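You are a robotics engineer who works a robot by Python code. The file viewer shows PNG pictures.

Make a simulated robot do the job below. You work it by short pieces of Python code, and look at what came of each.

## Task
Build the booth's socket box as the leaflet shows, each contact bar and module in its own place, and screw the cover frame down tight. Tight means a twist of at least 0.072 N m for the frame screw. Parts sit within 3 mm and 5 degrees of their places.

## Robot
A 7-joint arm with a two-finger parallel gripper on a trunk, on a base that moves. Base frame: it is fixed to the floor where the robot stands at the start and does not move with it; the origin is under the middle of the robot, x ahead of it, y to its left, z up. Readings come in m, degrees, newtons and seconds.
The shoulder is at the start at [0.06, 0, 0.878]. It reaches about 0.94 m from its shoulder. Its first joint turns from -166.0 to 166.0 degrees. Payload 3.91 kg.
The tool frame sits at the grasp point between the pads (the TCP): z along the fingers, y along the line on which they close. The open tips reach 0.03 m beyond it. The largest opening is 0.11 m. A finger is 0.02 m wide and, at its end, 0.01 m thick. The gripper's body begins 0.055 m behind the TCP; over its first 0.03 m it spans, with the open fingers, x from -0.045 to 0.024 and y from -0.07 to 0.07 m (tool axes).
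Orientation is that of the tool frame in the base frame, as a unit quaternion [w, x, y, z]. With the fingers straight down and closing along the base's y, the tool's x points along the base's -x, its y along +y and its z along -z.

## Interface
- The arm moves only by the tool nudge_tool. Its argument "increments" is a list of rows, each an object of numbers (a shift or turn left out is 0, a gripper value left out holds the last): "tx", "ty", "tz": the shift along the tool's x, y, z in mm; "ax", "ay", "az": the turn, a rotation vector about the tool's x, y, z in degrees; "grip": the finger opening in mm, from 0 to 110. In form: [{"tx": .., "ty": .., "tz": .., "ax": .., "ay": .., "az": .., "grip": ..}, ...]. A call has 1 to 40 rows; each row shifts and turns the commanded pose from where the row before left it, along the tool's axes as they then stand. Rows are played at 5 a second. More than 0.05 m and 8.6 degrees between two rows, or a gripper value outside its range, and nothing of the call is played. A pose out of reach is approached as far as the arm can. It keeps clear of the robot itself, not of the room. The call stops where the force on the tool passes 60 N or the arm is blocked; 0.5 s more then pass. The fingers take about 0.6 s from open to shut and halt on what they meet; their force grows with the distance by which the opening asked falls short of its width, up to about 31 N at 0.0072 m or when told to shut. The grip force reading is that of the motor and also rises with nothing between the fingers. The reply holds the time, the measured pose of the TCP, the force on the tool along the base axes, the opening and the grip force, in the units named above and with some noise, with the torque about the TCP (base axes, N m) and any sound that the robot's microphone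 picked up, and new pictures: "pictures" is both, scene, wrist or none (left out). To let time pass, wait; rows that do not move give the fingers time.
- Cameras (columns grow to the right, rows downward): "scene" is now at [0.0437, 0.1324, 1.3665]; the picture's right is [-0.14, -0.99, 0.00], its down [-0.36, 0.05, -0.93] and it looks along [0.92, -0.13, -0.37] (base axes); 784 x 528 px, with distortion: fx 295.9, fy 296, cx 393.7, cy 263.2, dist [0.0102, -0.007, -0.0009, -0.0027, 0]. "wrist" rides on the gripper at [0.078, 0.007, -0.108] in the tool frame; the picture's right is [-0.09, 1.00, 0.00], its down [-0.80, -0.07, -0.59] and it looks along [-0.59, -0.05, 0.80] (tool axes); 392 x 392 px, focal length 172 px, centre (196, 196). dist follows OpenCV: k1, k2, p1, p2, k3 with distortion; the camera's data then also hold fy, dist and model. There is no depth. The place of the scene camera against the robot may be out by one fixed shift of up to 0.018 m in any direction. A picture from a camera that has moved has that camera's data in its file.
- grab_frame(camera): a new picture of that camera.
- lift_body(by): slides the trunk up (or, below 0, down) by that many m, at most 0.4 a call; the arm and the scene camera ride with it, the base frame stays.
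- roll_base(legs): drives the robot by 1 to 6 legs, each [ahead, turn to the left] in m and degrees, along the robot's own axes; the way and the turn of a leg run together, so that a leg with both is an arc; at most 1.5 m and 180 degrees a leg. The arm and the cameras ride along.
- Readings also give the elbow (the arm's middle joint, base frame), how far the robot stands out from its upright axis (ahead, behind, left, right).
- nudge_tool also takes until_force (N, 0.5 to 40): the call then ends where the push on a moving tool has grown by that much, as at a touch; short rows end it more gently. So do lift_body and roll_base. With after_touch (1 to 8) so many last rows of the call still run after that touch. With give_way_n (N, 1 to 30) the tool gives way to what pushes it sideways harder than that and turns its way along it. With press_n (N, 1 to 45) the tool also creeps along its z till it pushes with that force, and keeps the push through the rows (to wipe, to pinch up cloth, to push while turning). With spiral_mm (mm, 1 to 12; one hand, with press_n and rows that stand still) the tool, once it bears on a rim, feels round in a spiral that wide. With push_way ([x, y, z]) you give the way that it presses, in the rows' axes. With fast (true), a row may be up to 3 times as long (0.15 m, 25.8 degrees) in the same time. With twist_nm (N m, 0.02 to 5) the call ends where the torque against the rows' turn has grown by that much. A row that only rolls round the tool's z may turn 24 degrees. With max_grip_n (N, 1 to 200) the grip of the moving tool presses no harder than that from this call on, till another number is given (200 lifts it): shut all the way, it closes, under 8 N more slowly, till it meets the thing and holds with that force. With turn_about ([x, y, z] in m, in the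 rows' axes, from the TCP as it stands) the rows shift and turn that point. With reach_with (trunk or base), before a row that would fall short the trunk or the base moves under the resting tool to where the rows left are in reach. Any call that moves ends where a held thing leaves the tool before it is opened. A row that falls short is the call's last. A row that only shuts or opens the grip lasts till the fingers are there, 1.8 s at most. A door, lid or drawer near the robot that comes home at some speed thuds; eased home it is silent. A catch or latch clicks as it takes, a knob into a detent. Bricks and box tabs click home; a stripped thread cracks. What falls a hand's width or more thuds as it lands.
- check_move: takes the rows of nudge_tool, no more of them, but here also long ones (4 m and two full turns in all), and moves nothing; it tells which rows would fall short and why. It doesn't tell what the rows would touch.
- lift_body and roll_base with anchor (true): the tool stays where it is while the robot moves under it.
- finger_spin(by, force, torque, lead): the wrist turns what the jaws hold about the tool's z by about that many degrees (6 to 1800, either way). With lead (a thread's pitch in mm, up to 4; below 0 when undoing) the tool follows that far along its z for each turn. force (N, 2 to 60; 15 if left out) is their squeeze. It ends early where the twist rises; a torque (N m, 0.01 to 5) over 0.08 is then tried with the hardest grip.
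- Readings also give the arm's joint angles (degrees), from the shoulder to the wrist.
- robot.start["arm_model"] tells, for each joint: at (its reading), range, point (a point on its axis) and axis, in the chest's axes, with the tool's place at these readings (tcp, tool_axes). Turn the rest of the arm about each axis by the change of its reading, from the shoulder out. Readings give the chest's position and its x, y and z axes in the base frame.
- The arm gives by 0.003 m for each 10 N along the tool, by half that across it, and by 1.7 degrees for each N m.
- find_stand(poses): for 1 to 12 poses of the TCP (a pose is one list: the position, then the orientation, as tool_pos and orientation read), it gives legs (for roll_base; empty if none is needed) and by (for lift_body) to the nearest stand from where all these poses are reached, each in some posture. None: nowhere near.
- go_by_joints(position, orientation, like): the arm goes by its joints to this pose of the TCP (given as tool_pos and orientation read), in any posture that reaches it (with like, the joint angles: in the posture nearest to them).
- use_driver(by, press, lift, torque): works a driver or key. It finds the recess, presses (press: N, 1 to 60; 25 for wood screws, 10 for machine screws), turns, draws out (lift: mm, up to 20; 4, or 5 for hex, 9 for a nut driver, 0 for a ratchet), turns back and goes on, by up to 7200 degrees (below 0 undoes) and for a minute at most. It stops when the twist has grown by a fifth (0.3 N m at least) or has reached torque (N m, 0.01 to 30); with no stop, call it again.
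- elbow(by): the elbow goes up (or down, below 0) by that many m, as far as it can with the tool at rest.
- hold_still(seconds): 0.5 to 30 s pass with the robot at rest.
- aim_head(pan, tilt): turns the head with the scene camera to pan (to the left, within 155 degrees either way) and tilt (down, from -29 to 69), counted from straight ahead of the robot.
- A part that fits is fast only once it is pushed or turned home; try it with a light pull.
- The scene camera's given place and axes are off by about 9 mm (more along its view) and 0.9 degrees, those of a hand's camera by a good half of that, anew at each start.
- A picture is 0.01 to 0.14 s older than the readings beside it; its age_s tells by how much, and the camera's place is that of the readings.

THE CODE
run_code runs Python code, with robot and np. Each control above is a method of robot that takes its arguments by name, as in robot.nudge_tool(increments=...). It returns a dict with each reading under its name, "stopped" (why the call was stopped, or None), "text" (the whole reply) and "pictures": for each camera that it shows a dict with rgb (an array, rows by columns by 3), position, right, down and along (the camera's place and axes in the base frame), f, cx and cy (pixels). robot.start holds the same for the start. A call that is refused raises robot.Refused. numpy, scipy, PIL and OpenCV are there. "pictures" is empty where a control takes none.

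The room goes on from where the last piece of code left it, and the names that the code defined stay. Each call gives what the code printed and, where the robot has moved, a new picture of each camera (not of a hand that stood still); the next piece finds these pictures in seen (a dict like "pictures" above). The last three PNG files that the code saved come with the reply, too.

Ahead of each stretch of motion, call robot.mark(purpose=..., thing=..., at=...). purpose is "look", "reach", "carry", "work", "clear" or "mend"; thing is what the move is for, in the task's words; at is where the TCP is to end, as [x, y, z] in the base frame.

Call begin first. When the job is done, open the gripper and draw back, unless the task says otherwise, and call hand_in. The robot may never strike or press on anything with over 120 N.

Request:
begin()

```text
The code runs in /workdir/runs/start0.
t: 0.0
tool_pos: [0.2504, -0.2906, 1.2274]
orientation: [0.0, 0.0, 1.0, 0.0]
ft_force: [0.1, -0.2, 0.0]
wrist_torque: [-0.01, 0.03, 0.0]
gripper_width: 0.1099
grip_force: 0.1
joint angles: [5.8, 1.0, -52.3, 65.8, 0.8, 113.6, -57.7]
elbow: [0.0874, -0.0336, 1.256]
trunk travel left (down, up): [-0.323, 0.287]
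robot x, y, heading: [-0.0012, 0.0022, 0.1]
stands out: [0.304, 0.257, 0.258, 0.361]
chest position: [-0.0003, 0.0005, 0.8771]
chest axes: [[1.0, 0.0, 0.0], [0.0, 1.0, 0.0], [0.0, 0.0, 1.0]]
head pan, tilt: [-8.3, 21.6]
at 0 s; pictures: scene, wrist
```

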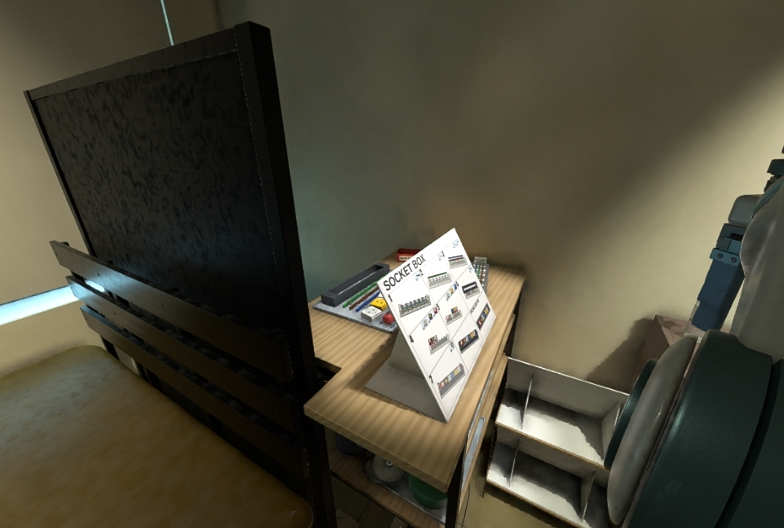

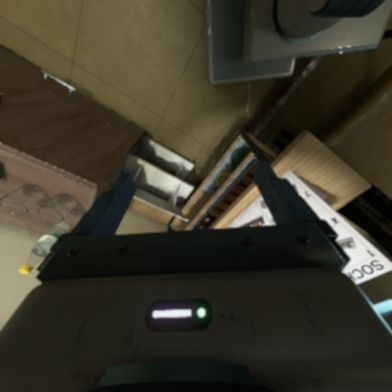

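```python
import json
from PIL import Image
s=robot.start
for k,v in s.items():
    if k!='pictures': print(k, v)
for c,p in s['pictures'].items():
    print(c,{k:(v if k!='rgb' else v.shape) for k,v in p.items()})
im=Image.fromarray(s['pictures']['scene']['rgb'])
im.crop((290,200,550,440)).resize((1300,1200),Image.LANCZOS).save('a.png')
print([m for m in dir(robot) if not m.startswith('_')])
```

```text
stopped None
text t: 0.0
tool_pos: [0.2504, -0.2906, 1.2274]
orientation: [0.0, 0.0, 1.0, 0.0]
ft_force: [0.1, -0.2, 0.0]
wrist_torque: [-0.01, 0.03, 0.0]
gripper_width: 0.1099
grip_force: 0.1
joint angles: [5.8, 1.0, -52.3, 65.8, 0.8, 113.6, -57.7]
elbow: [0.0874, -0.0336, 1.256]
trunk travel left (down, up): [-0.323, 0.287]
robot x, y, heading: [-0.0012, 0.0022, 0.1]
stands out: [0.304, 0.257, 0.258, 0.361]
chest position: [-0.0003, 0.0005, 0.8771]
chest axes: [[1.0, 0.0, 0.0], [0.0, 1.0, 0.0], [0.0, 0.0, 1.0]]
head pan, tilt: [-8.3, 21.6]
t 0.0
tool_pos [0.2504, -0.2906, 1.2274]
orientation [0.0, 0.0, 1.0, 0.0]
ft_force [0.1, -0.2, 0.0]
wrist_torque [-0.01, 0.03, 0.0]
gripper_width 0.1099
grip_force 0.1
joint angles [5.8, 1.0, -52.3, 65.8, 0.8, 113.6, -57.7]
elbow [0.0874, -0.0336, 1.256]
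trunk travel left (down, up) [-0.323, 0.287]
robot x, y, heading [-0.0012, 0.0022, 0.1]
stands out [0.304, 0.257, 0.258, 0.361]
chest position [-0.0003, 0.0005, 0.8771]
chest axes [[1.0, 0.0, 0.0], [0.0, 1.0, 0.0], [0.0, 0.0, 1.0]]
head pan, tilt [-8.3, 21.6]
arm_model {'at': [5.78, 0.95, -52.27, 65.81, 0.83, 113.61, -57.7], 'range': [[-164.0, 164.0], [-84.0, 118.0], [-147.0, 147.0], [2.0, 147.0], [-164.0, 164.0], [-115.0, 115.0], [-172.0, 172.0]], 'point': [[0.06, 0.0, -0.1599], [0.06, 0.0, 0.0001], [0.0619, -0.0002, 0.114], [0.0863, -0.0327, 0.3796], [0.1335, -0.1064, 0.4591], [0.25, -0.2907, 0.5544], [0.25, -0.2907, 0.4844]], 'axis': [[0.0, 0.0, -1.0], [0.1006, 0.9949, 0.0], [0.0165, -0.0017, 0.9999], [0.8483, 0.5293, -0.0132], [0.4895, -0.7746, 0.4005], [0.8453, 0.5343, 0.0001], [0.0001, 0.0001, -1.0]], 'slides': [False, False, False, False, False, False, False], 'tcp': [0.25, -0.2907, 0.3494], 'tool_axes': [[-1.0, 0.0, -0.0001], [0.0, 1.0, 0.0001], [0.0001, 0.0001, -1.0]]}
scene {'position': array([0.0437, 0.1324, 1.3665]), 'right': array([-0.145 , -0.9894,  0.    ]), 'down': array([-0.3638,  0.0533, -0.93  ]), 'along': array([ 0.9201, -0.1348, -0.3677]), 'f': 295.9, 'cx': 393.7, 'cy': 263.2, 'fy': 296.0, 'dist': array([ 0.0102, -0.007 , -0.0009, -0.0027,  0.    ]), 'model': 'radial', 'age_s': 0.034, 'rgb': (528, 784, 3)}
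wrist {'position': array([ 0.1718, -0.2836,  1.3352]), 'right': array([ 8.790e-02,  9.961e-01, -3.000e-04]), 'down': array([ 0.8008, -0.0705,  0.5947]), 'along': array([ 0.5924, -0.0526, -0.8039]), 'f': 171.6, 'cx': 196.0, 'cy': 196.0, 'age_s': 0.016, 'rgb': (392, 392, 3)}
['Refused', 'start']
at 0 s; pictures: a.png
```

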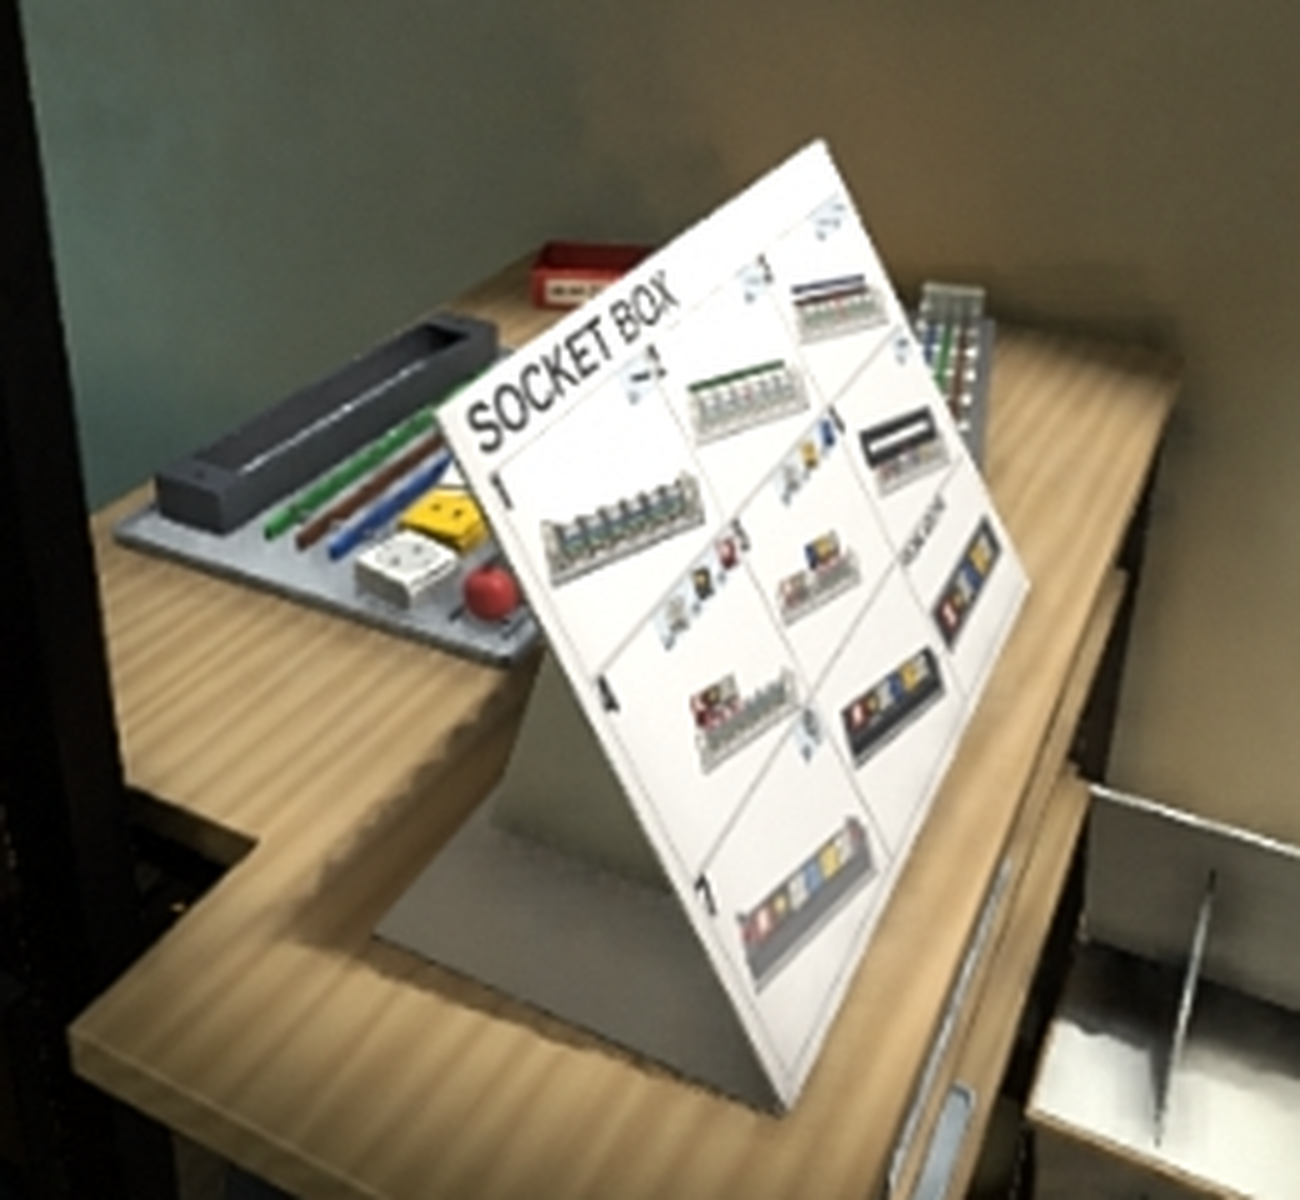

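```python
import cv2
def ray(p,u,v):
    if 'dist' in p:
        K=np.array([[p['f'],0,p['cx']],[0,p['fy'],p['cy']],[0,0,1]])
        x,y=cv2.undistortPoints(np.array([[[u,v]]],float),K,np.array(p['dist'])).ravel()
    else:
        x=(u-p['cx'])/p['f'];y=(v-p['cy'])/p['f']
    d=x*np.array(p['right'])+y*np.array(p['down'])+np.array(p['along'])
    return d/np.linalg.norm(d)
def hit(p,u,v,z):
    d=ray(p,u,v);o=np.array(p['position']);return o+d*(z-o[2])/d[2]
def proj(p,P):
    P=np.atleast_2d(np.array(P,float))-np.array(p['position'])
    x=P@np.array(p['right']);y=P@np.array(p['down']);z=P@np.array(p['along'])
    x=x/z;y=y/z
    if 'dist' in p:
        k1,k2,p1,p2,k3=p['dist'];r2=x*x+y*y
        rad=1+k1*r2+k2*r2**2+k3*r2**3
        x,y=x*rad+2*p1*x*y+p2*(r2+2*x*x), y*rad+p1*(r2+2*y*y)+2*p2*x*y
    return np.stack([p['cx']+p['f']*x,p['cy']+p.get('fy',p['f'])*y],-1)
def tri(obs):
    A=np.zeros((3,3));b=np.zeros(3)
    for p,u,v in obs:
        d=ray(p,u,v);M=np.eye(3)-np.outer(d,d);A+=M;b+=M@np.array(p['position'])
    X=np.linalg.solve(A,b)
    return X,[np.round(proj(p,X)[0]-[u,v],1) for p,u,v in obs]
def gam(a,g): return (255*(a/255.)**g).astype(np.uint8)
def crop(p,box,sc,name,g=1):
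    im=Image.fromarray(gam(p['rgb'],g)).crop(box); im.resize((im.width*sc,im.height*sc),Image.BICUBIC).save(name)
np.set_printoptions(precision=4,suppress=True)
S0=s['pictures']['scene'];W0=s['pictures']['wrist']
crop(S0,(0,0,784,528),2,'a.png',0.55)
crop(W0,(0,0,392,392),3,'b.png',0.6)
print(tri([(S0,304,407),(W0,305,130)]))
print(tri([(S0,447,423),(W0,263,196)]))
```

```text
(array([0.4077, 0.1368, 0.8578]), [array([56.9, 50.1]), array([41.5, 23.3])])
(array([ 0.5545, -0.0641,  0.7864]), [array([ -3.3, -16.7]), array([-1. , -9.3])])
at 0 s; pictures: a.png, b.png
```

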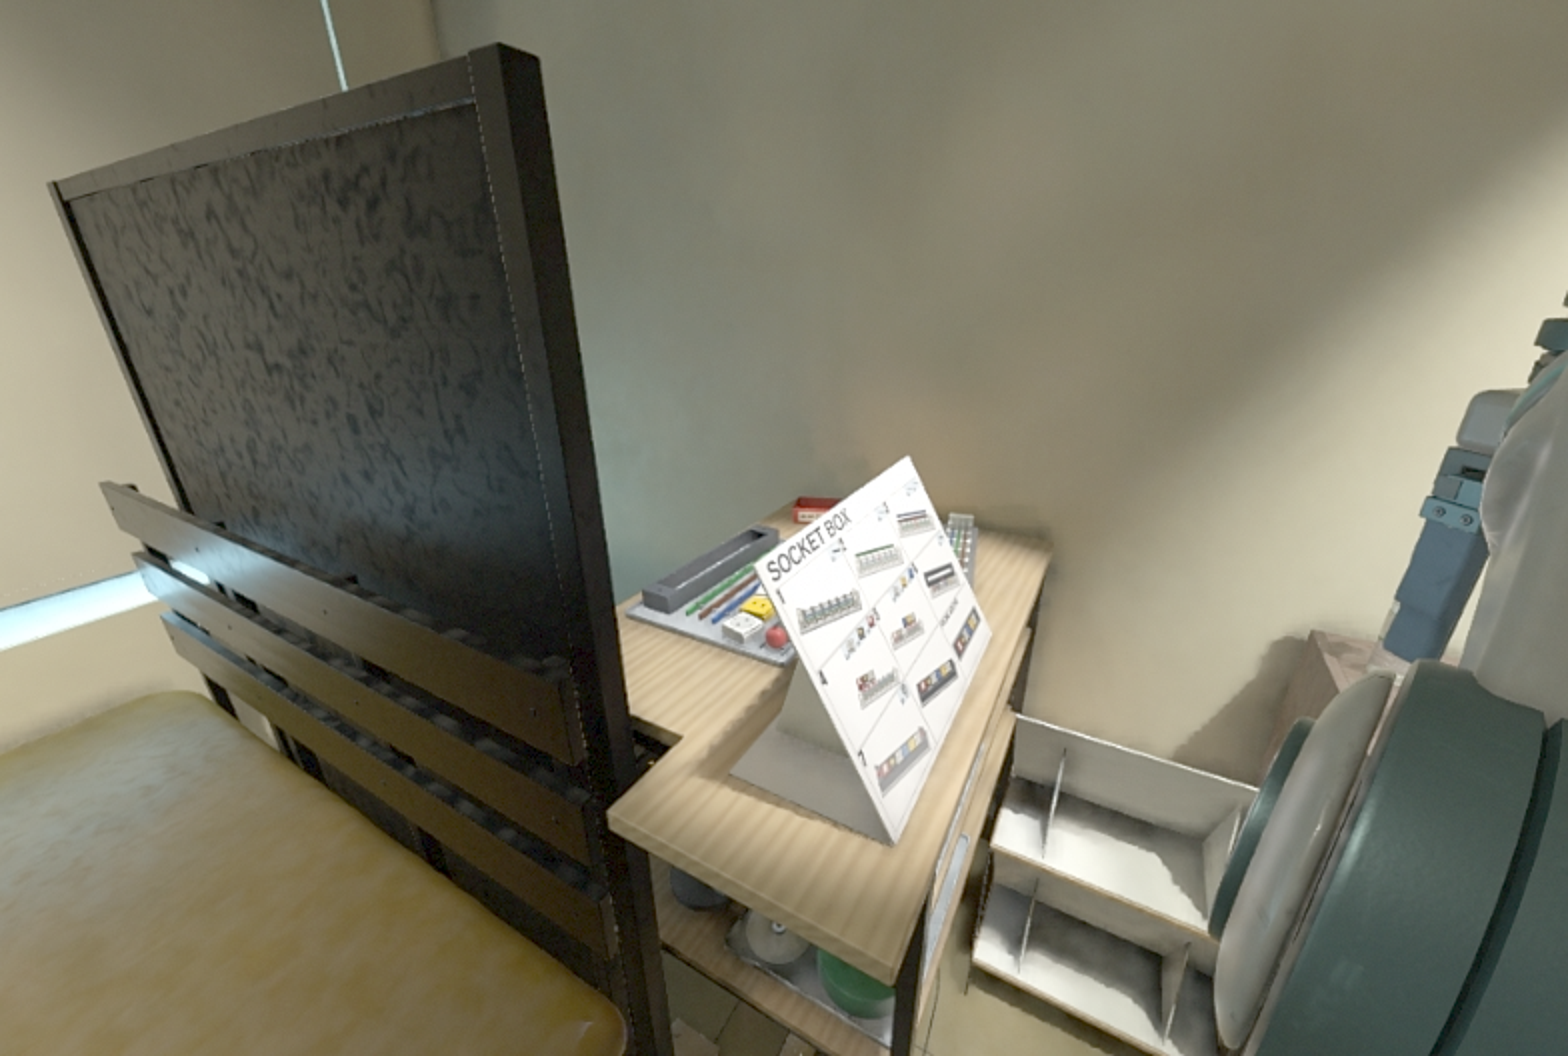

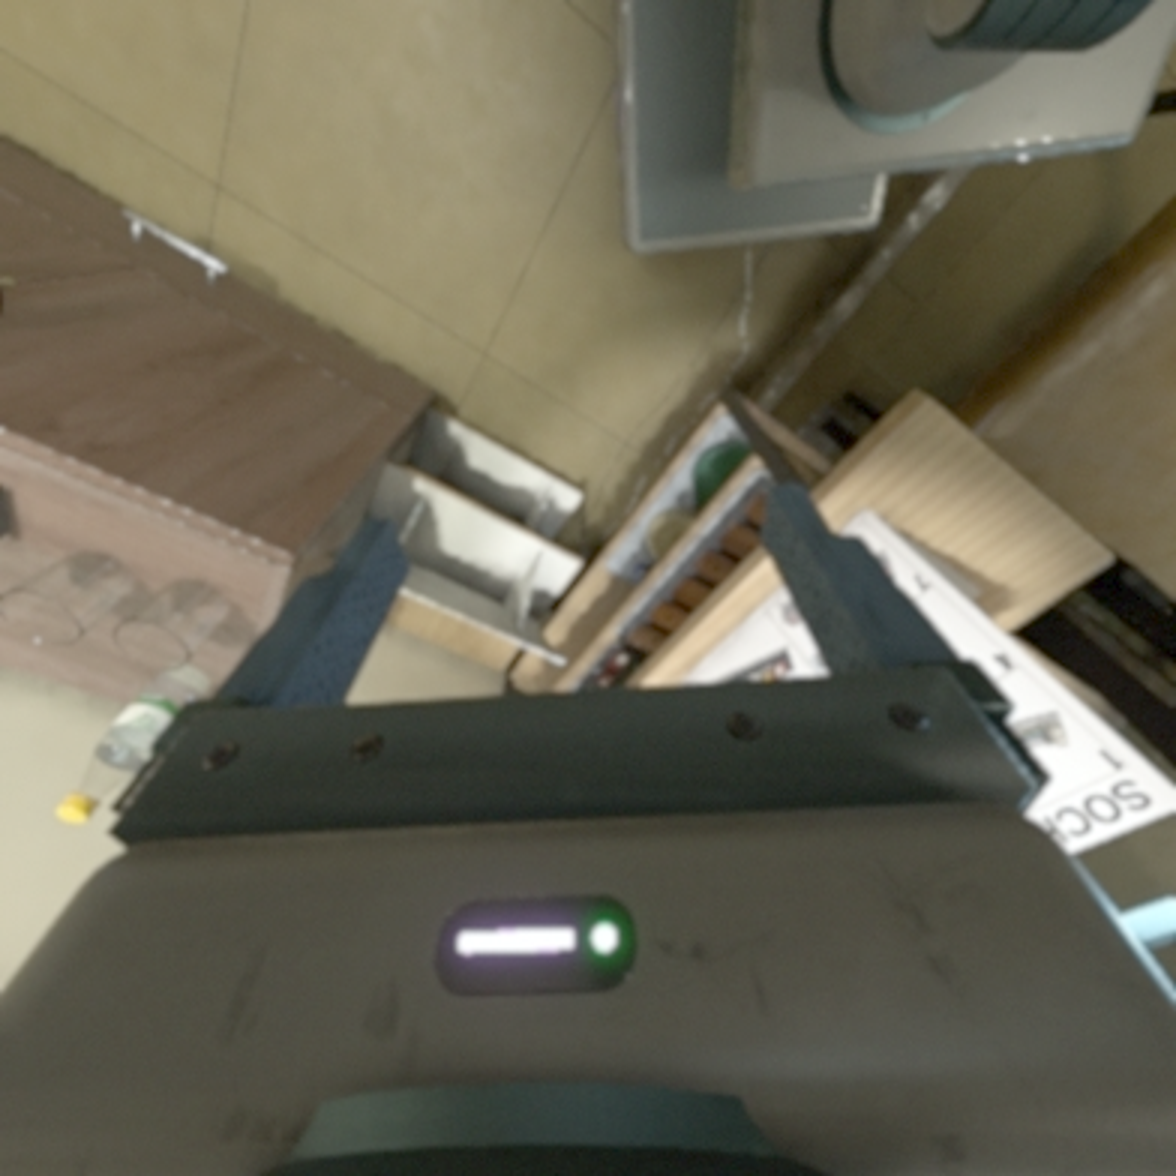

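```python
print(tri([(S0,304,407),(W0,371,185.5)]))
print(tri([(S0,447,423),(W0,289,170)]))
print(tri([(S0,451,478),(W0,307,131)]))
for z in (0.85,):
  for n,u,v in [('far front',526,270),('near front',451,478),('near back',304,407),('notch',341,369),('tray nl',313,307),('tray nr',392,333),('box far',482,263),('red bin',398,261),('leaf r',496,317),('leaf l',447,423)]:
    print(n,hit(S0,u,v,z))
for n,u,v in [('base fr',631,250),('cab corner',436,392),('cab left',0,135),('shelf r',583,495),('desk leg',728,392),('desk leg far',580,560)]:
    print(n,hit(W0,u/3,v/3,0))
print(hit(S0,486,497,0))
```

```text
(array([0.5182, 0.2463, 0.8743]), [array([-0. , -0.3]), array([-0.1, -0.2])])
(array([ 0.4375, -0.0283,  0.8762]), [array([-0.1, -0.2]), array([-0.1, -0.2])])
(array([ 0.3323, -0.0045,  0.876 ]), [array([1.9, 4.5]), array([0.6, 2.3])])
far front [ 1.1672 -0.6329  0.85  ]
near front [ 0.3549 -0.0108  0.85  ]
near back [0.5408 0.2518 0.85  ]
notch [0.6461 0.1765 0.85  ]
tray nl [0.9699 0.2777 0.85  ]
tray nr [0.7785 0.0297 0.85  ]
box far [ 1.2774 -0.4733  0.85  ]
red bin [ 1.3618 -0.0817  0.85  ]
leaf r [ 0.8167 -0.3176  0.85  ]
leaf l [ 0.4579 -0.0369  0.85  ]
base fr [ 0.2545 -0.1976  0.    ]
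cab corner [ 0.5108 -0.6982  0.    ]
cab left [-0.0422 -1.419   0.    ]
shelf r [ 0.8265 -0.3562  0.    ]
desk leg [0.5753 0.034  0.    ]
desk leg far [ 1.0459 -0.3862  0.    ]
[ 0.7715 -0.3672  0.    ]
at 0 s; pictures: none, as the robot has not moved
```

```python
robot.mark(purpose="look",thing="socket box parts on the desk",at=[0.25,-0.29,1.50])
r=robot.lift_body(by=0.275)
print(r['text'])
r=robot.aim_head(pan=-15,tilt=45)
print(r['text'])
S1=r['pictures']['scene']
W1=robot.grab_frame(camera='wrist')['pictures']['wrist']
crop(S1,(0,0,784,528),2,'a.png',0.6)
crop(W1,(0,0,392,392),3,'b.png',0.6)
```

```text
t: 4.0
tool_pos: [0.2504, -0.2906, 1.5012]
orientation: [0.0, 0.0, 1.0, 0.0]
ft_force: [-0.5, -0.5, 0.5]
wrist_torque: [0.01, 0.03, 0.01]
gripper_width: 0.1099
grip_force: 0.1
joint angles: [5.2, 0.8, -52.7, 66.0, 0.7, 113.6, -57.6]
elbow: [0.0816, -0.0324, 1.5324]
trunk travel left (down, up): [-0.598, 0.012]
robot x, y, heading: [-0.0012, 0.0022, 0.1]
stands out: [0.303, 0.257, 0.258, 0.36]
chest position: [-0.0006, -0.0005, 1.1531]
chest axes: [[1.0, 0.0, 0.0002], [0.0, 1.0, 0.0], [-0.0002, 0.0, 1.0]]
head pan, tilt: [-8.3, 21.6]
t: 5.3
tool_pos: [0.2508, -0.2906, 1.5014]
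orientation: [0.0, 0.0, 1.0, 0.0]
ft_force: [-0.3, 0.4, 0.6]
wrist_torque: [0.03, -0.03, 0.02]
gripper_width: 0.1099
grip_force: 0.0
joint angles: [5.2, 0.9, -52.7, 65.9, 0.8, 113.6, -57.6]
elbow: [0.0859, -0.0365, 1.5313]
trunk travel left (down, up): [-0.598, 0.012]
robot x, y, heading: [-0.0012, 0.0022, 0.1]
stands out: [0.304, 0.257, 0.258, 0.36]
chest position: [-0.0004, -0.0005, 1.1532]
chest axes: [[1.0, 0.0, 0.0], [0.0, 1.0, 0.0], [0.0, 0.0, 1.0]]
head pan, tilt: [-14.9, 45.1]
at 5 s; pictures: scene, wrist, a.png, b.png
```

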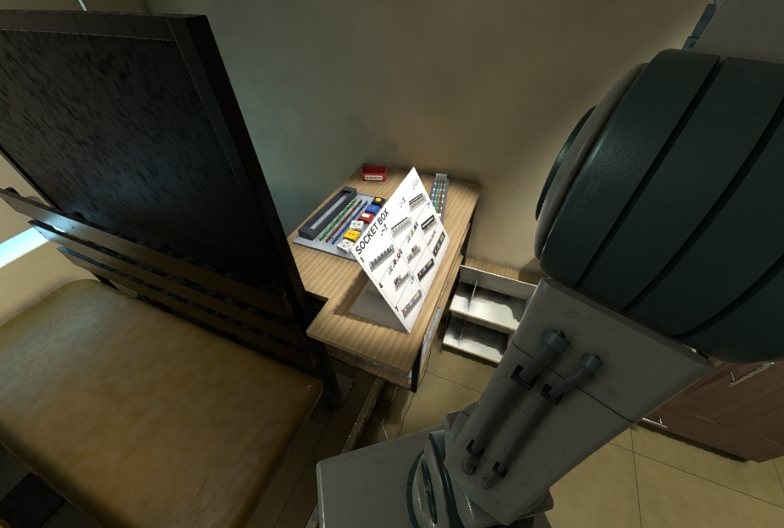

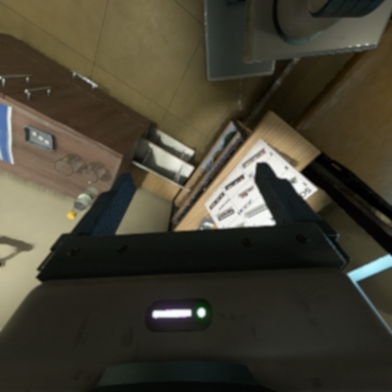

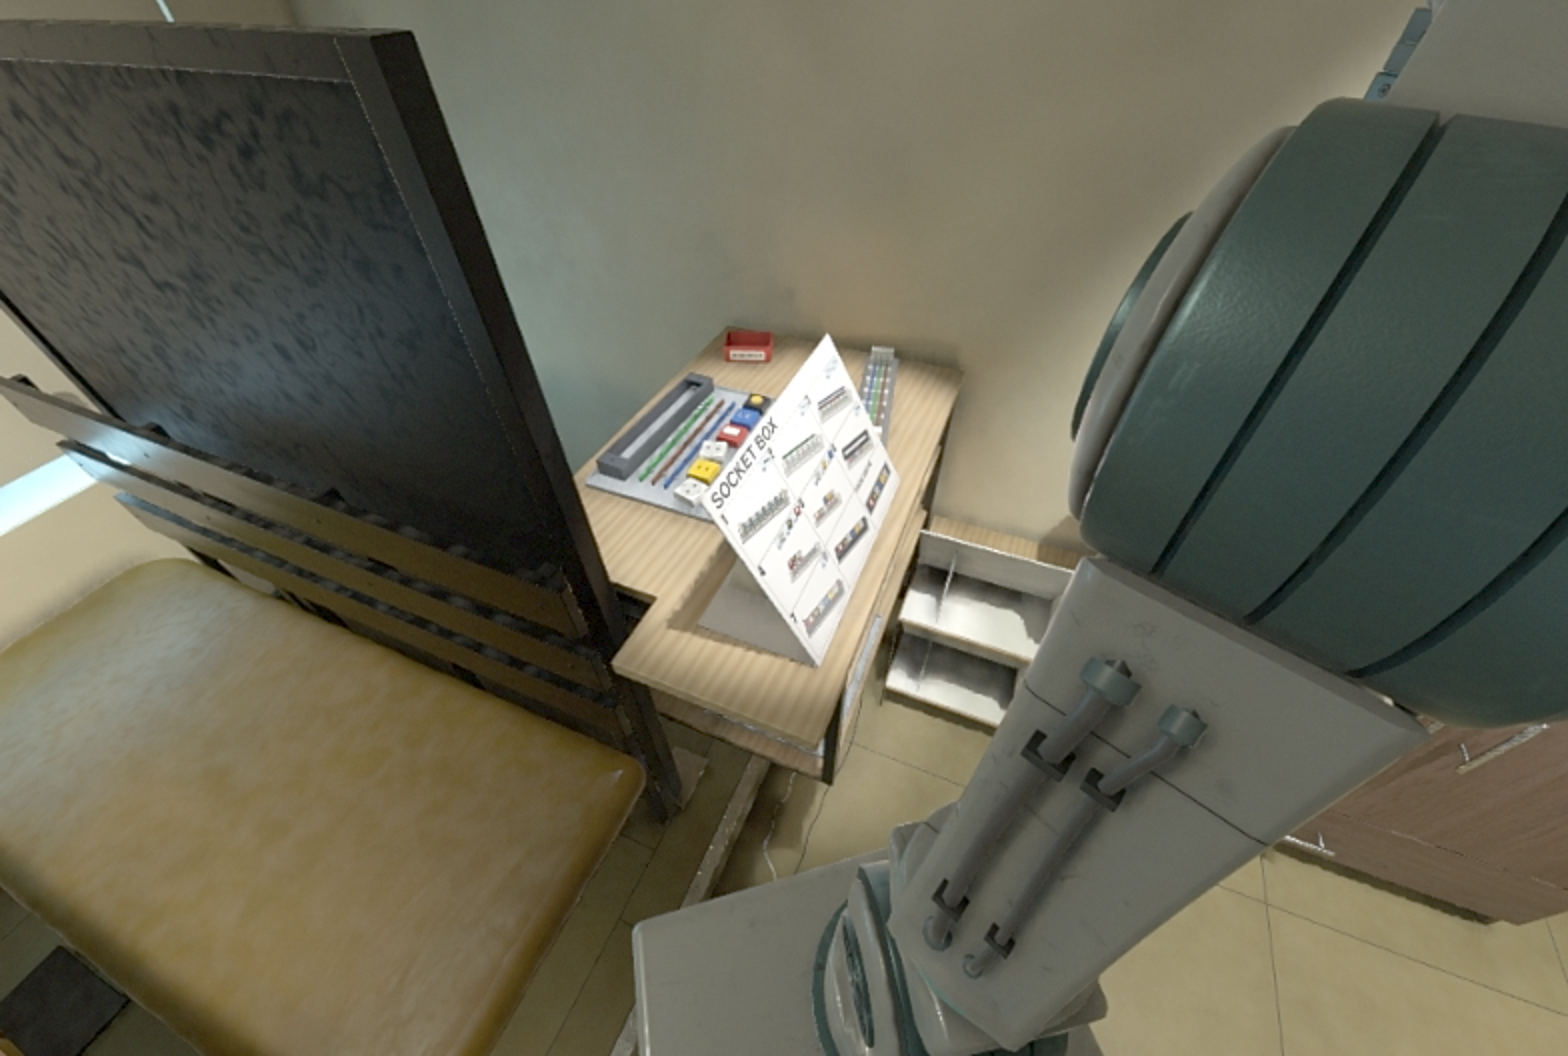

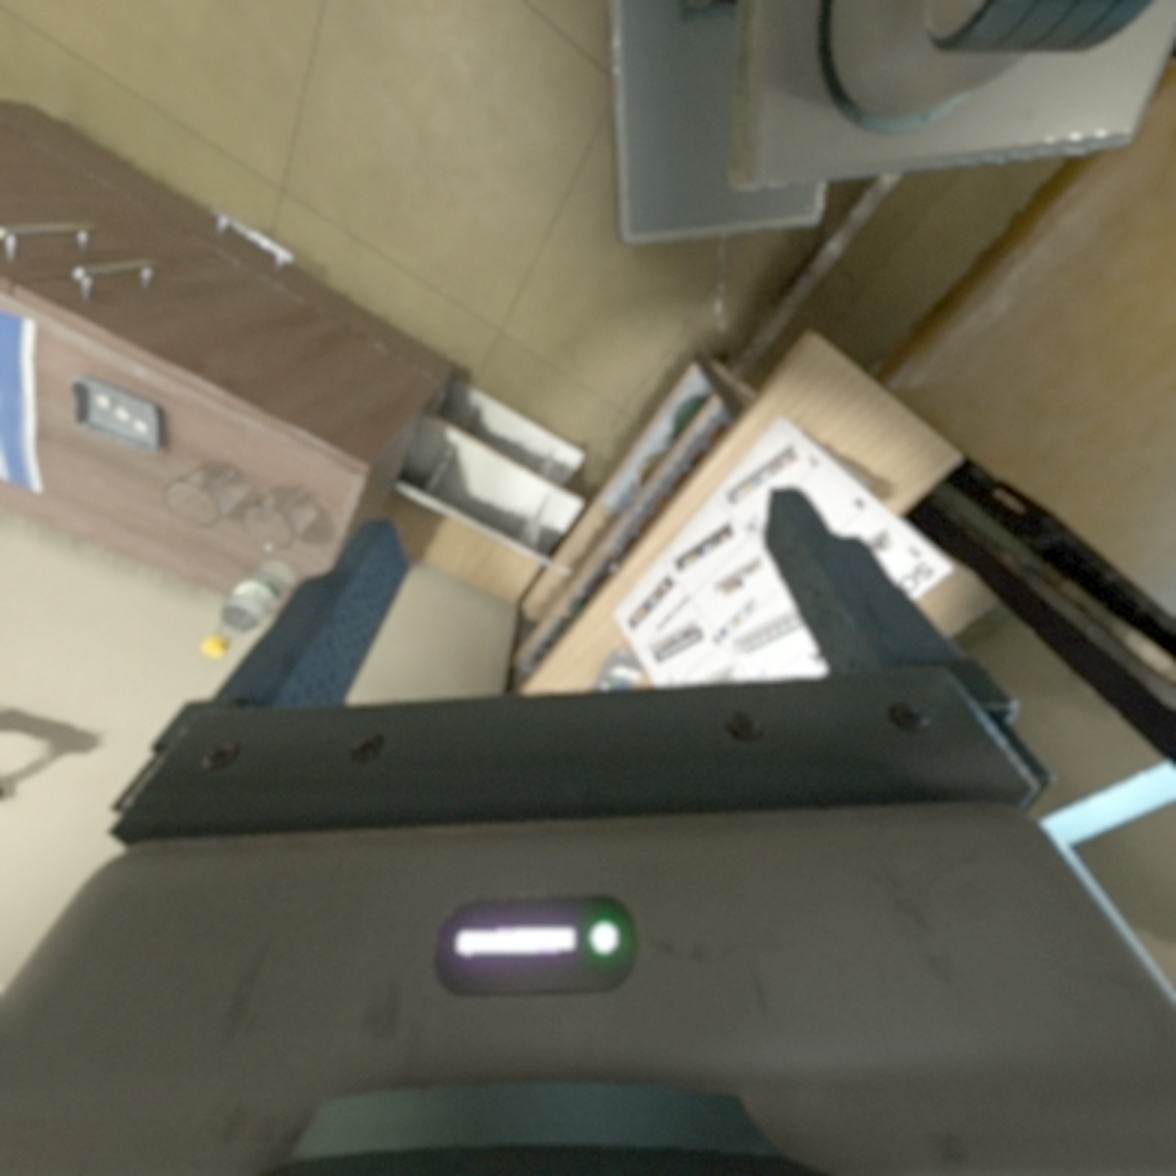

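```python
crop(S1,(280,150,500,370),6,'a.png',0.9)
crop(S1,(300,240,540,460),5,'b.png',0.5)
crop(S0,(280,330,640,528),4,'c.png',0.5)
print({k:v for k,v in S1.items() if k!='rgb'})
```

```text
{'position': array([0.023 , 0.1234, 1.5947]), 'right': array([-0.2578, -0.9662,  0.    ]), 'down': array([-0.6841,  0.1826, -0.7061]), 'along': array([ 0.6823, -0.1821, -0.7081]), 'f': 295.9, 'cx': 393.7, 'cy': 263.2, 'fy': 296.0, 'dist': array([ 0.0102, -0.007 , -0.0009, -0.0027,  0.    ]), 'model': 'radial', 'age_s': 0.048}
at 5 s; pictures: a.png, b.png, c.png
```

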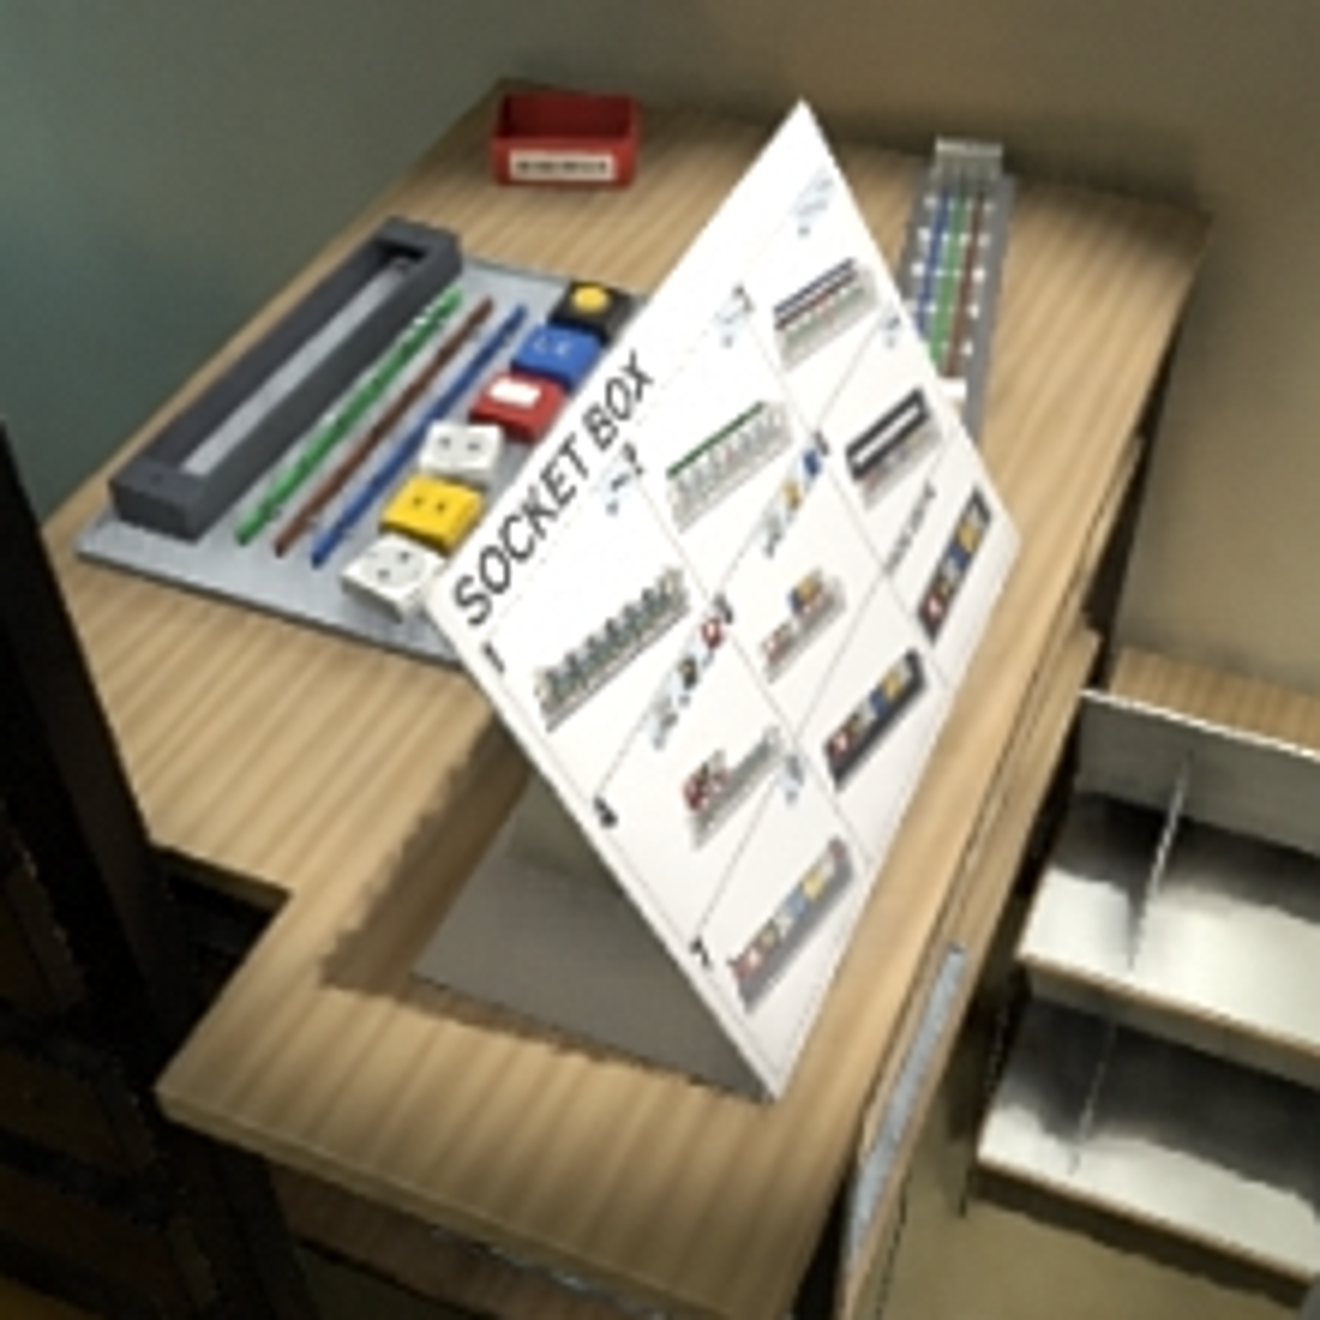

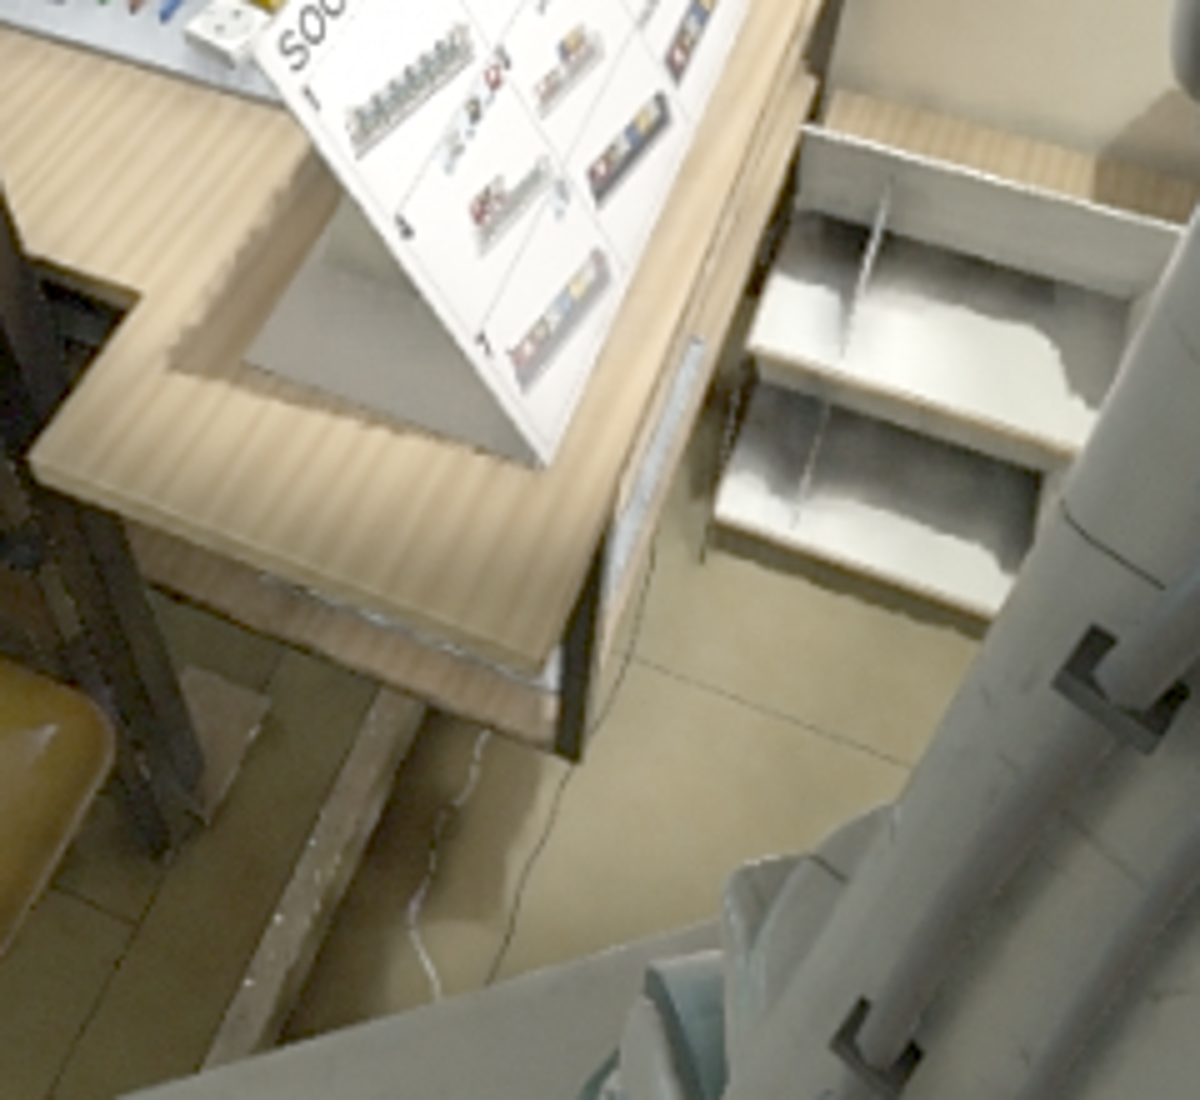

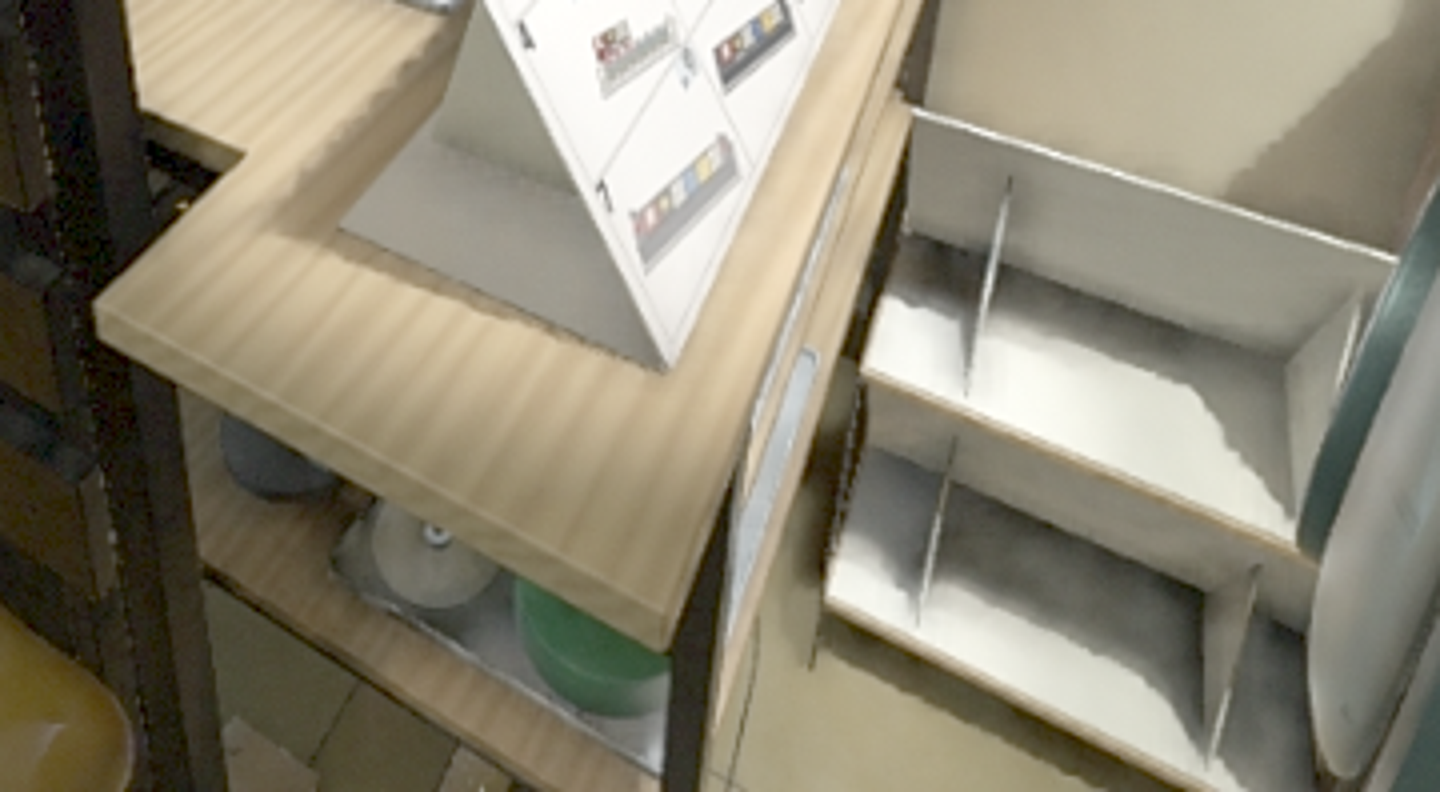

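```python
A=lambda x,y:(S1,280+x/6,150+y/6)
B=lambda x,y:(S1,300+x/5,240+y/5)
C=lambda x,y:(S0,280+x/4,330+y/4)
D=lambda x,y:(S0,290+x/5,200+y/5)
w0=lambda x,y:(W0,x/3,y/3)
w1=lambda x,y:(W1,x/3,y/3)
pts={
'near front':[B(535,650),C(666,615),w0(921,392),w1(812,332)],
'near back':[B(30,458),C(96,303),w0(1113,556),w1(963,460)],
'far front':[A(1213,217),D(1182,352)],
'leaf bl':[B(545,463),C(671,368),w0(868,511),w1(783,418)],
'leaf br':[A(1020,540),D(1030,585),w1(614,612)],
'leaf tl':[A(424,592),D(438,412),w1(955,568)],
'leaf tr':[A(802,100),D(820,140)],
'leg bottom':[B(580,762),w0(728,388),w1(700,355)],
'shelf low':[B(715,515),C(827,595),w0(583,495),w1(585,455)],
'shelf mid':[B(750,345),C(863,368),w0(583,562),w1(585,503)],
'shelf top':[B(803,127),C(913,110),w0(565,662),w1(568,570)],
'base fr':[w0(631,250),w1(624,243)],
'base fl':[w0(880,222),w1(822,218)],
'cab top':[w0(292,560),w1(365,468)],
'post top':[(S0,249,21),(S1,186,19)],
}
P={k:tri(v) for k,v in pts.items()}
O=P['near front'][0]; ff=hit(*A(1213,217),0.875)
Ud=(ff-O);Ud[2]=0;Ud/=np.linalg.norm(Ud);Vd=np.cross([0,0,1],Ud)
print(O,Ud,Vd,np.degrees(np.arctan2(Vd[1],Vd[0])))
def uv(X): return np.array([(X-O)@Ud,(X-O)@Vd,X[2]])
for k,(X,e) in P.items(): print(k,X,uv(X),e)
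for n,o,z in [('tray nl',A(77,548),.877),('tray fl',A(470,257),.877),('frame n',A(158,480),.905),('frame f',A(425,228),.905),('green n',A(243,537),.885),('green f',A(456,295),.885),('blue n',A(316,560),.885),('blue f',A(521,310),.885),('white',A(390,566),.905),('black',A(592,298),.905),('box far',A(968,145),.91),('box mid',A(940,380),.885),('bin',A(565,185),.875),('red knob',D(492,592),.9),('tray nr',D(510,660),.877)]:
    X=hit(*o,z);print(n,X,uv(X))
print(uv(np.zeros(3)))
```

```text
[0.3352 0.0017 0.8649] [ 0.7907 -0.6122  0.    ] [ 0.6122  0.7907 -0.    ] 52.253349218651664
near front [0.3352 0.0017 0.8649] [0.     0.     0.8649] [array([1.2, 3.2]), array([1.6, 2. ]), array([0.4, 2.3]), array([0.3, 1.4])]
near back [0.5197 0.2458 0.8768] [-0.0036  0.3059  0.8768] [array([-1. , -0.3]), array([ 0.2, -0.6]), array([0.1, 0.8]), array([-0.6, -1.1])]
far front [ 1.0751 -0.573   0.8902] [ 0.9369 -0.0014  0.8902] [array([-0.1, -0. ]), array([0.1, 0.1])]
leaf bl [ 0.436  -0.0296  0.8819] [0.0989 0.037  0.8819] [array([-0.3,  0.7]), array([ 0.3, -0.8]), array([0.1, 0. ]), array([-0.2,  0.1])]
leaf br [ 0.766  -0.288   0.8857] [0.518  0.0347 0.8857] [array([-0.1,  0.6]), array([ 0. , -0.5]), array([-0.1,  0.1])]
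leaf tl [0.5267 0.0908 1.1411] [0.0968 0.1877 1.1411] [array([-0.4,  1.2]), array([ 0. , -1.6]), array([-0.5, -0. ])]
leaf tr [ 0.8666 -0.1691  1.1401] [0.5247 0.1903 1.1401] [array([0.2, 0. ]), array([-0.3, -0. ])]
leg bottom [ 0.4358 -0.0729  0.4511] [0.1251 0.0026 0.4511] [array([-0.6, -0.7]), array([0.1, 0.7]), array([-0.4, -1. ])]
shelf low [ 0.7568 -0.3467  0.1467] [ 0.5466 -0.0174  0.1467] [array([-0.7, -0. ]), array([ 0.3, -0.5]), array([0.2, 0.3]), array([-0.4, -0.5])]
shelf mid [ 0.7608 -0.3453  0.4488] [ 0.5489 -0.0138  0.4488] [array([-0.9,  0.4]), array([ 0.4, -0.8]), array([0.2, 0.4]), array([-0.5, -0.5])]
shelf top [ 0.803  -0.3801  0.691 ] [ 0.6036 -0.0155  0.691 ] [array([-0.2,  0.7]), array([0.8, 0.2]), array([-0.1,  0. ]), array([0.2, 0.5])]
base fr [ 0.264  -0.1875 -0.1555] [ 0.0595 -0.1932 -0.1555] [array([ 0., -0.]), array([-0.,  0.])]
base fl [0.2369 0.2239 0.2286] [-0.2138  0.1155  0.2286] [array([ 0. , -0.2]), array([-0. ,  0.1])]
cab top [ 0.4924 -0.686   0.7953] [ 0.5452 -0.4476  0.7953] [array([-0.4, -0.2]), array([0.3, 0.2])]
post top [0.6196 0.2662 1.5398] [0.063  0.3833 1.5398] [array([0.4, 0. ]), array([-0.4,  0.1])]
tray nl [0.92   0.2683 0.877 ] [0.2992 0.5689 0.877 ]
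tray fl [ 1.1851 -0.0231  0.877 ] [0.6872 0.5007 0.877 ]
frame n [0.9379 0.213  0.905 ] [0.3472 0.536  0.905 ]
frame f [1.1869 0.0075 0.905 ] [0.6698 0.526  0.905 ]
green n [0.8947 0.1688 0.885 ] [0.3401 0.4746 0.885 ]
green f [ 1.1249 -0.0028  0.885 ] [0.6272 0.4799 0.885 ]
blue n [0.8619 0.1282 0.885 ] [0.339  0.4225 0.885 ]
blue f [ 1.0943 -0.0441  0.885 ] [0.6282 0.4285 0.885 ]
white [0.8219 0.087  0.905 ] [0.3326 0.3654 0.905 ]
black [ 1.0661 -0.0901  0.905 ] [0.6341 0.3749 0.905 ]
box far [ 1.1914 -0.4187  0.91  ] [0.9343 0.1917 0.91  ]
box mid [ 0.9385 -0.3021  0.885 ] [0.663  0.1291 0.885 ]
bin [ 1.273  -0.1147  0.875 ] [0.8127 0.4821 0.875 ]
red knob [0.7806 0.04   0.9   ] [0.3287 0.303  0.9   ]
tray nr [0.7449 0.0344 0.877 ] [0.3039 0.2767 0.877 ]
[-0.264  -0.2065  0.    ]
at 5 s; pictures: none, as the robot has not moved
```

```python
X,e=tri([(S1,317.5,464),w1(1132,135)]);print('plate fl',X,e)
print('plate fr',hit(*w1(735,185),X[2]))
for z in (0.2,0.25,0.3,0.35):
    print(z,hit(*w0(631,250),z),hit(*w1(624,243),z),hit(*w0(880,222),z),hit(*w1(822,218),z))
from scipy.spatial.transform import Rotation as Rot
def Rdown(yaw):
    # yaw=0: tool x=-X, y=+Y, z=-Z
    return Rot.from_euler('z',yaw,degrees=True).as_matrix()@np.diag([-1.,1,-1])
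def quat(R):
    q=Rot.from_matrix(R).as_quat();return [q[3],q[0],q[1],q[2]]
def mat(q): return Rot.from_quat([q[1],q[2],q[3],q[0]]).as_matrix()
def XY(u,v,z): 
    X=O+u*Ud+v*Vd;X[2]=z;return X
poses=[list(XY(u,v,0.91))+quat(Rdown(-38)) for u,v in [(0.51,0.53),(0.33,0.37),(0.63,0.37),(0.63,0.13),(0.92,0.19)]]
poses=[[float(x) for x in p] for p in poses]
print(robot.find_stand(poses=poses))
for p in poses: print(robot.find_stand(poses=[p])['text'])
crop(W0,(180,0,392,130),6,'a.png',0.5)
crop(W1,(180,0,392,130),6,'b.png',0.5)
```

```text
plate fl [0.166  0.2184 0.987 ] [array([0.9, 1.9]), array([0.2, 1.3])]
plate fr [ 0.1678 -0.1418  0.987 ]
0.2 [ 0.2421 -0.2105  0.2   ] [ 0.2455 -0.2067  0.2   ] [0.2393 0.2369 0.2   ] [0.2375 0.2345 0.2   ]
0.25 [ 0.239  -0.2137  0.25  ] [ 0.2429 -0.2094  0.25  ] [0.2363 0.214  0.25  ] [0.2352 0.2161 0.25  ]
0.3 [ 0.2359 -0.217   0.3   ] [ 0.2403 -0.2121  0.3   ] [0.2333 0.191  0.3   ] [0.2329 0.1978 0.3   ]
0.35 [ 0.2328 -0.2202  0.35  ] [ 0.2377 -0.2149  0.35  ] [0.2304 0.1681 0.35  ] [0.2306 0.1794 0.35  ]
{'stopped': None, 'text': 'legs: None\nby: None', 'legs': None, 'by': None, 'pictures': {}}
legs: None
by: None
legs: [[0.0, -33.7], [0.2704, 0.0], [0.0, 33.7]]
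by: 0.0
legs: [[0.0, -33.7], [0.5408, 0.0], [0.0, 93.7]]
by: 0.0
legs: [[0.0, -45.0], [0.4243, 0.0], [0.0, 45.0]]
by: 0.0
legs: None
by: None
at 5 s; pictures: scene, wrist, a.png, b.png
```

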